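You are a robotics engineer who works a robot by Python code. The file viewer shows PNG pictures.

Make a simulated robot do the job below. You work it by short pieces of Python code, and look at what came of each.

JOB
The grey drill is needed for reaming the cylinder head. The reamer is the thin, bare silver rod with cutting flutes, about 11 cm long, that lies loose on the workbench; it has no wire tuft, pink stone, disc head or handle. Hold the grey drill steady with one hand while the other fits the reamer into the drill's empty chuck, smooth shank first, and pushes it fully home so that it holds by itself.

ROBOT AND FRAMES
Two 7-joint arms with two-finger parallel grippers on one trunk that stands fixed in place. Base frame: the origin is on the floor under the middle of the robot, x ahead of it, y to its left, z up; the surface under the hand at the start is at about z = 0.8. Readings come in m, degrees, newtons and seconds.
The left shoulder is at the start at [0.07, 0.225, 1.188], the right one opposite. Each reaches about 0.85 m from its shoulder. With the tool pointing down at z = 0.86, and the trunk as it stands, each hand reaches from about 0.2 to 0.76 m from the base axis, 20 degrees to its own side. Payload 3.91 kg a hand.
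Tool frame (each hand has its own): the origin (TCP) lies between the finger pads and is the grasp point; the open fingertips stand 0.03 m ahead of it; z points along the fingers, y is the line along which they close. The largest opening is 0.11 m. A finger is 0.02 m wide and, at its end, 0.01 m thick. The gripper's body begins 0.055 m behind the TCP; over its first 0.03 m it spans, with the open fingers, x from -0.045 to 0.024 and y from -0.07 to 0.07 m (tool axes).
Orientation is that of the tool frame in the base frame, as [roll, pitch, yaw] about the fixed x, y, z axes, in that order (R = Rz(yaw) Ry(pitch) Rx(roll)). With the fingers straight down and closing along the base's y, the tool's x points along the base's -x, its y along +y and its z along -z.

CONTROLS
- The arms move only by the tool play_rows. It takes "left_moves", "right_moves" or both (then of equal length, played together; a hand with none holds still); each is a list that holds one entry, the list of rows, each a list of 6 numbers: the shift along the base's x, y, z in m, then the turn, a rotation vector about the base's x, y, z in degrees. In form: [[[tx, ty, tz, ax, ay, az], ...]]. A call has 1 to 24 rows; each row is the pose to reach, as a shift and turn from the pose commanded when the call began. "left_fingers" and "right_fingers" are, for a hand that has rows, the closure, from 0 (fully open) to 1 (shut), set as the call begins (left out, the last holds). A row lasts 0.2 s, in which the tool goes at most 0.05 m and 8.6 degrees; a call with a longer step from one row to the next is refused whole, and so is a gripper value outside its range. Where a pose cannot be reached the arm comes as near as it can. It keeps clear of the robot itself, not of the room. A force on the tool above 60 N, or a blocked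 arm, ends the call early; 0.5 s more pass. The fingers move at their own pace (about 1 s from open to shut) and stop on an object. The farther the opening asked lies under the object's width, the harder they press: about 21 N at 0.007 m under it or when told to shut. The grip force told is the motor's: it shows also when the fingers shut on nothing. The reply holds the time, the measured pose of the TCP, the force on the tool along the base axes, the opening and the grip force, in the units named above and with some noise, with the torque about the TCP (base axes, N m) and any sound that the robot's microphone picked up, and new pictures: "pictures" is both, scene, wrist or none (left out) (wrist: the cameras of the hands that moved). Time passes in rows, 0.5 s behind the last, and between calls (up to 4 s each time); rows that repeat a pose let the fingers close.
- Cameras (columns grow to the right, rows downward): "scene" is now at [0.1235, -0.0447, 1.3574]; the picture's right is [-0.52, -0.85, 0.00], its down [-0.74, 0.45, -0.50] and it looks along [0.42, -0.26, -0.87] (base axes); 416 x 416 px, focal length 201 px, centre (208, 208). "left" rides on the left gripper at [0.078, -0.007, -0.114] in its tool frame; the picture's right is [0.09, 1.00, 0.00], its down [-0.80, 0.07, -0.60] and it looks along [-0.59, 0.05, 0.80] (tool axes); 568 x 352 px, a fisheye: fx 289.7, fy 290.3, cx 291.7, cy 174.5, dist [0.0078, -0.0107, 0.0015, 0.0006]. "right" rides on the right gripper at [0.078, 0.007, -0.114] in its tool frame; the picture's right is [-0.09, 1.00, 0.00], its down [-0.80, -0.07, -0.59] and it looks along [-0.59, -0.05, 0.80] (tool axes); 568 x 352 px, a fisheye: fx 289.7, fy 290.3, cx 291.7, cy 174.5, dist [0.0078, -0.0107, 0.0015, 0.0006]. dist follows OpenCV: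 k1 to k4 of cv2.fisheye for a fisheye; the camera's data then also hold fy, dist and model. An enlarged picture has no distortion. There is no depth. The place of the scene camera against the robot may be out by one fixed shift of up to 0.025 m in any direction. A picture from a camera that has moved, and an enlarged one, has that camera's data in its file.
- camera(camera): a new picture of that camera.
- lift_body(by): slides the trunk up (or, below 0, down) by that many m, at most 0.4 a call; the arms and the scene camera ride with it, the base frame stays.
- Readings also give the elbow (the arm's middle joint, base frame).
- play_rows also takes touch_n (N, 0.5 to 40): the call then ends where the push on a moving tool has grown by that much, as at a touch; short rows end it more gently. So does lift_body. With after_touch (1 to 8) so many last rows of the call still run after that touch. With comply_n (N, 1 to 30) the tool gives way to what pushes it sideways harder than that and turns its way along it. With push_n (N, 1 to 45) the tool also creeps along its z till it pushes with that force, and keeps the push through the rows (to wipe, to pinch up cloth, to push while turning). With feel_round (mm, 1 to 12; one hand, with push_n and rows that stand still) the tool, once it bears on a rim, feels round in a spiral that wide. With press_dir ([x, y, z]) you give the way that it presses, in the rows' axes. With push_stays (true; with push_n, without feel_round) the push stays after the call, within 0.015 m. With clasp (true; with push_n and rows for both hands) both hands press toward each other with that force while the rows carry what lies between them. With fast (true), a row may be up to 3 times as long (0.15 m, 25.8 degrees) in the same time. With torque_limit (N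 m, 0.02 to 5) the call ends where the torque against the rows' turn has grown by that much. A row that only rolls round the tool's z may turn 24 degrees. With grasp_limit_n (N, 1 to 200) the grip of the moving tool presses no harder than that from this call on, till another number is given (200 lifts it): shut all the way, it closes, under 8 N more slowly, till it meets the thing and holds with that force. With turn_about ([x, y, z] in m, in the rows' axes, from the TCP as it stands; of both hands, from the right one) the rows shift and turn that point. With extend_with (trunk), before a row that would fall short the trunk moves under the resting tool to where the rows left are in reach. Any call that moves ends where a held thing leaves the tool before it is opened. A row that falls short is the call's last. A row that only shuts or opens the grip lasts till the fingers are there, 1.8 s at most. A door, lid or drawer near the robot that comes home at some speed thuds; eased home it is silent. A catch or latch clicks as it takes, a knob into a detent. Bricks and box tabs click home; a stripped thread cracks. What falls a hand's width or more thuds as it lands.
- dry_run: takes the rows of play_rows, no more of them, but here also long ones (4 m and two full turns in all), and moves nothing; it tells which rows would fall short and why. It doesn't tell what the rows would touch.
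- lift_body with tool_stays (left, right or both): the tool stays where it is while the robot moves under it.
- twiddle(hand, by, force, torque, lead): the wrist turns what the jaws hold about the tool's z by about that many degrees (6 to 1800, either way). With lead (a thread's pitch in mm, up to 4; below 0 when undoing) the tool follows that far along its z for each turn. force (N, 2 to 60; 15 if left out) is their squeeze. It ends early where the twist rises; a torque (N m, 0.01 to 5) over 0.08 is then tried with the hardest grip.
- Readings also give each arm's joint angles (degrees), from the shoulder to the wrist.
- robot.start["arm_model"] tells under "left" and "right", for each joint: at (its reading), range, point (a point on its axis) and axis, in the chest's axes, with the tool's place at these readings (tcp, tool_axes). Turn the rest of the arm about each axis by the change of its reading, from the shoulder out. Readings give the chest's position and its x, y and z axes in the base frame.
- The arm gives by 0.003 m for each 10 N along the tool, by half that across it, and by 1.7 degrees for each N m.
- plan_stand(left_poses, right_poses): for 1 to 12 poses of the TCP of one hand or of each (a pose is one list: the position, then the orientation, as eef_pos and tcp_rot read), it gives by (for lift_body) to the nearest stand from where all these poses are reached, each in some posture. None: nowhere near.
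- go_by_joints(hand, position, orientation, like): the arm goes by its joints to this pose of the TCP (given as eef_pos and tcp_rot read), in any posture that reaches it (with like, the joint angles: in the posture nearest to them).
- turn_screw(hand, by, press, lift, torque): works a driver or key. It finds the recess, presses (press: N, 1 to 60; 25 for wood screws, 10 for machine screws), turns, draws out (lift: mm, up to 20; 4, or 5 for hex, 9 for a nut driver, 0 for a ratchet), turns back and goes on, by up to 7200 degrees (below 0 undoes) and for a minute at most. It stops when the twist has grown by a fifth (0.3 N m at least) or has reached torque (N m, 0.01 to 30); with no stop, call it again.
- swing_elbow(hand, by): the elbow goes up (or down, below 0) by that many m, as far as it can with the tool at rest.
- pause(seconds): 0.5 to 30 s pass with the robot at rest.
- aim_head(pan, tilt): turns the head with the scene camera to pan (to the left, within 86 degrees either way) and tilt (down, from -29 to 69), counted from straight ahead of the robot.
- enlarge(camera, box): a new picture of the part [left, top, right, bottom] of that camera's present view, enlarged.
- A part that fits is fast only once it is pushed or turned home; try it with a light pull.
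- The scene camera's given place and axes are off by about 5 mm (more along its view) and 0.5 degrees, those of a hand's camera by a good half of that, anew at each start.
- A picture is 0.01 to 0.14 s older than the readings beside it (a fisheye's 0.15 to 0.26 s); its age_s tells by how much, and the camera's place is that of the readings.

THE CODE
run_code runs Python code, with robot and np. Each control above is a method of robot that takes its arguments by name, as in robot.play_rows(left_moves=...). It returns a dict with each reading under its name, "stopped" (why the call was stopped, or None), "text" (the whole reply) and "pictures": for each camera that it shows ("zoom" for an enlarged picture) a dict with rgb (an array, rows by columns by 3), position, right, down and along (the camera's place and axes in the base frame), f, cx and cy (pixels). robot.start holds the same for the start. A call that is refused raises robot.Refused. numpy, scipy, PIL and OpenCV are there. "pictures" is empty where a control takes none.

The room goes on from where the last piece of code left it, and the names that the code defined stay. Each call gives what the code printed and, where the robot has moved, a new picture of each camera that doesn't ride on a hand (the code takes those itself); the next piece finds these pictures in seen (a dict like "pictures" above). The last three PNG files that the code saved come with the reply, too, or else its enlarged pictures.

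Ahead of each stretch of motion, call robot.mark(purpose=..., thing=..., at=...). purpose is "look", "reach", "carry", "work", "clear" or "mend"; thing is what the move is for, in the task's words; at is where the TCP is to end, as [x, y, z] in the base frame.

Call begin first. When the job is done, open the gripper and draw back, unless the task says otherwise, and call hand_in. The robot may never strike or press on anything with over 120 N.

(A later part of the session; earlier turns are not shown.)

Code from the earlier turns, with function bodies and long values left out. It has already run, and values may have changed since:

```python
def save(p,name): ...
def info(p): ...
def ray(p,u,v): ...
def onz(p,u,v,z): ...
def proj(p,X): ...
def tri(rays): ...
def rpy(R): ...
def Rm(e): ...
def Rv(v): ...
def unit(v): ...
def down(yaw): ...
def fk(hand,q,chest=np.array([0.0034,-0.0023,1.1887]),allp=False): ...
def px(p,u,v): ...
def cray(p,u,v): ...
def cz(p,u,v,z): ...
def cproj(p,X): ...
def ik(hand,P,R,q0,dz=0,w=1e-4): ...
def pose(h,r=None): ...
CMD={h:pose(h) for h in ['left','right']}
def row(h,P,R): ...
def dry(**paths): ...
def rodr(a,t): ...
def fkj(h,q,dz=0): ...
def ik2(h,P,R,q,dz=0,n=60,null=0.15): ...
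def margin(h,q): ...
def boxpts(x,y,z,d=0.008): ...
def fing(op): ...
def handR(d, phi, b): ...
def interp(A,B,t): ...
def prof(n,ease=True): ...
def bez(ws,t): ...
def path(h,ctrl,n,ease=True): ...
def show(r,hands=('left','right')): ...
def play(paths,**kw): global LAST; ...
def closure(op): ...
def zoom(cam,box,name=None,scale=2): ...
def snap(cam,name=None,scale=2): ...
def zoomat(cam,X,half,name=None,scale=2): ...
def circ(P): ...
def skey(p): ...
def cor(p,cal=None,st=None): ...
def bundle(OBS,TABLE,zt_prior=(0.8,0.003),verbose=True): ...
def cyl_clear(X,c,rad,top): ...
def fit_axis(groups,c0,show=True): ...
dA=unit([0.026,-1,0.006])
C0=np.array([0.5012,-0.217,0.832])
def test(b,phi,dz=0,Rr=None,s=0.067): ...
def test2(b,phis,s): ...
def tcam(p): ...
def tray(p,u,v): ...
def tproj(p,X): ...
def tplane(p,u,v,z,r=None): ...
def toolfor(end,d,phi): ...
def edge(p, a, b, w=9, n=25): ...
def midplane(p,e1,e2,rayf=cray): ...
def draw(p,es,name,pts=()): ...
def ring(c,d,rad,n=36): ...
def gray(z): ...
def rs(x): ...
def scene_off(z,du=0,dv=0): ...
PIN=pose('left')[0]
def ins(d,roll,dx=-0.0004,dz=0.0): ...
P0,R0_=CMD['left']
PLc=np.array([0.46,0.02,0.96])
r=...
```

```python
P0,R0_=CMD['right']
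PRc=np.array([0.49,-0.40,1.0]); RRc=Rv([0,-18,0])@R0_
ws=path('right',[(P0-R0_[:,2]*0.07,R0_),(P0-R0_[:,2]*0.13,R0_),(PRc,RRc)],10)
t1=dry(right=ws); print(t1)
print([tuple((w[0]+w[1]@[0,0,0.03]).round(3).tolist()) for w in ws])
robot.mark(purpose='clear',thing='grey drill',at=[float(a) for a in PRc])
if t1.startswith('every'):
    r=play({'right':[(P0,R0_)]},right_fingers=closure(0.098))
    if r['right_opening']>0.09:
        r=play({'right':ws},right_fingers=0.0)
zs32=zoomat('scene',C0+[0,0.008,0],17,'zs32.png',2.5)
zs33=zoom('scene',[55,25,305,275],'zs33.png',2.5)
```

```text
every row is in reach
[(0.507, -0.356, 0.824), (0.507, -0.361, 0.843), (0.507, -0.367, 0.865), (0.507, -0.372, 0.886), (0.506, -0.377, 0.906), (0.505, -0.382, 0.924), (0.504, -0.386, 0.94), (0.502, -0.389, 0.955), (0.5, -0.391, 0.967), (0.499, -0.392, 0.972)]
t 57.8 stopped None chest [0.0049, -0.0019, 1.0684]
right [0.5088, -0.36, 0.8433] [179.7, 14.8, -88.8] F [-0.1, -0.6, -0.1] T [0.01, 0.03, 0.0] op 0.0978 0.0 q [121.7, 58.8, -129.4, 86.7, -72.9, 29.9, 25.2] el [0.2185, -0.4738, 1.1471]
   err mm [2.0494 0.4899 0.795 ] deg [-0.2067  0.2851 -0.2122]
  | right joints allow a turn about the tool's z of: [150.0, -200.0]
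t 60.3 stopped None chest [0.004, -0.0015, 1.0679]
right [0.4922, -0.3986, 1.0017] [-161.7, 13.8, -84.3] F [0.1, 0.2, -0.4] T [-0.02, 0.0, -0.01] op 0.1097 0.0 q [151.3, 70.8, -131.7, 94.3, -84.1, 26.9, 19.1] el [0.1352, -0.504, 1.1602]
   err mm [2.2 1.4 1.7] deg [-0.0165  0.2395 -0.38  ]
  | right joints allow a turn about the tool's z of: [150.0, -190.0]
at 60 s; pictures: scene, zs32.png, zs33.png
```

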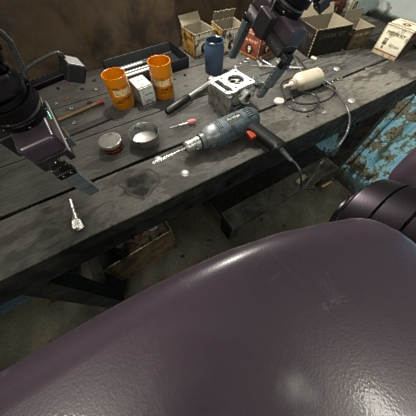

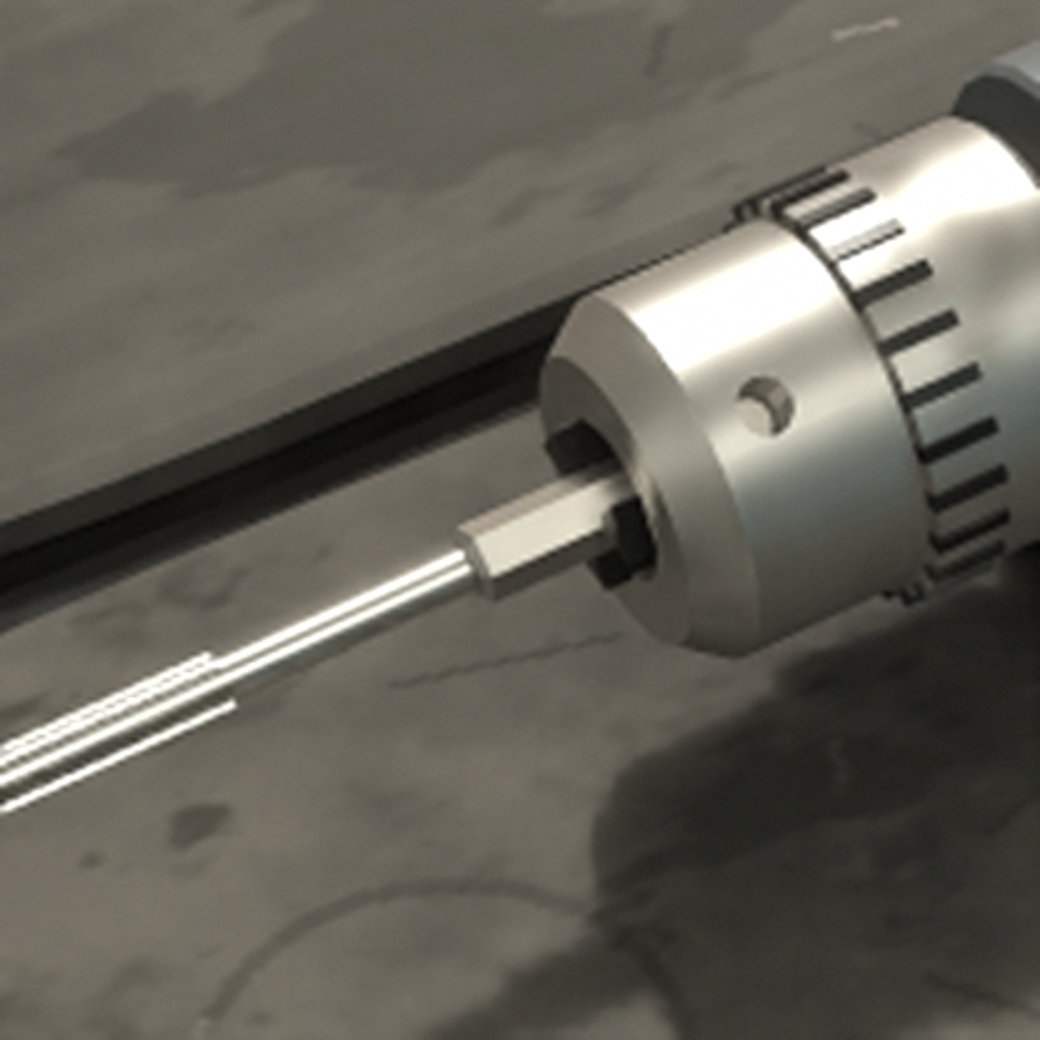

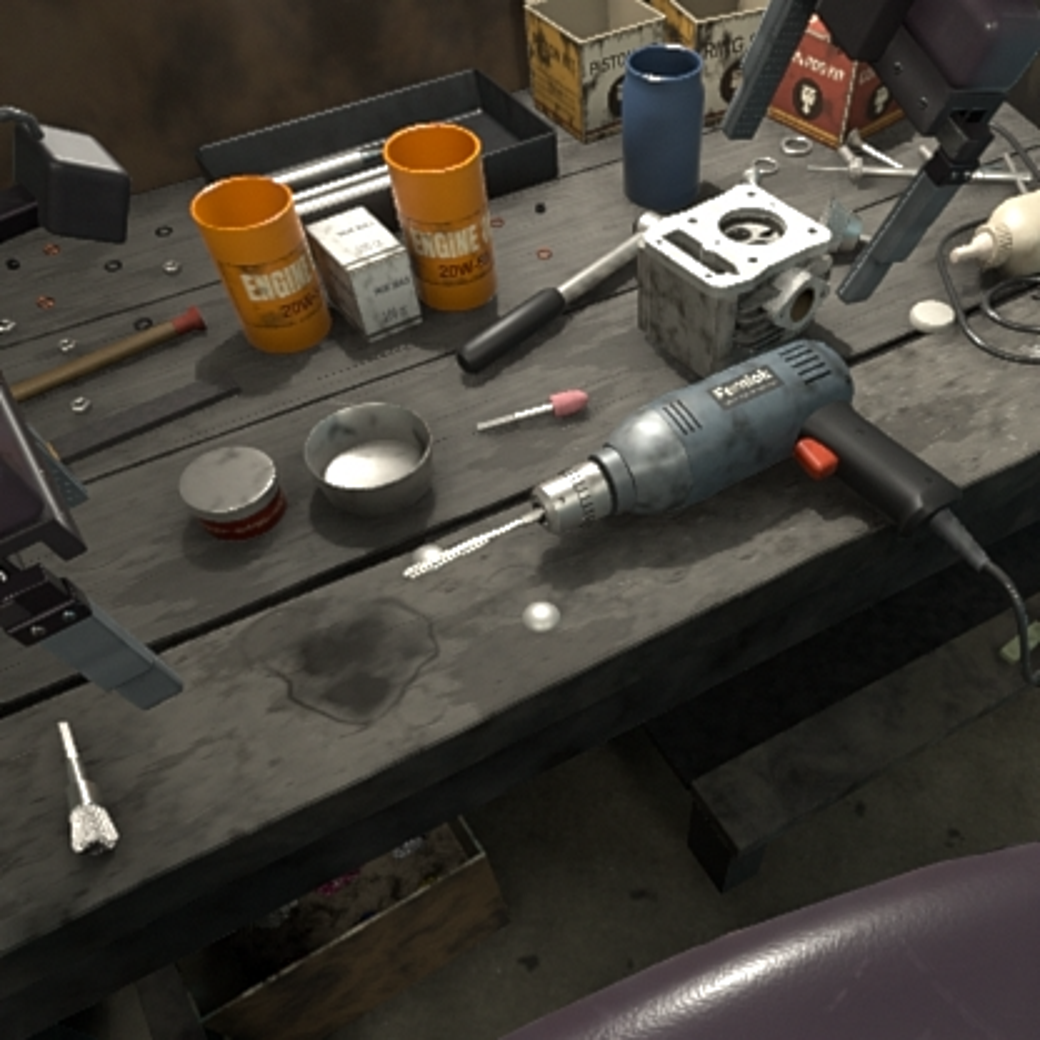

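Request:
hand_in()

```text
Handed in.
```

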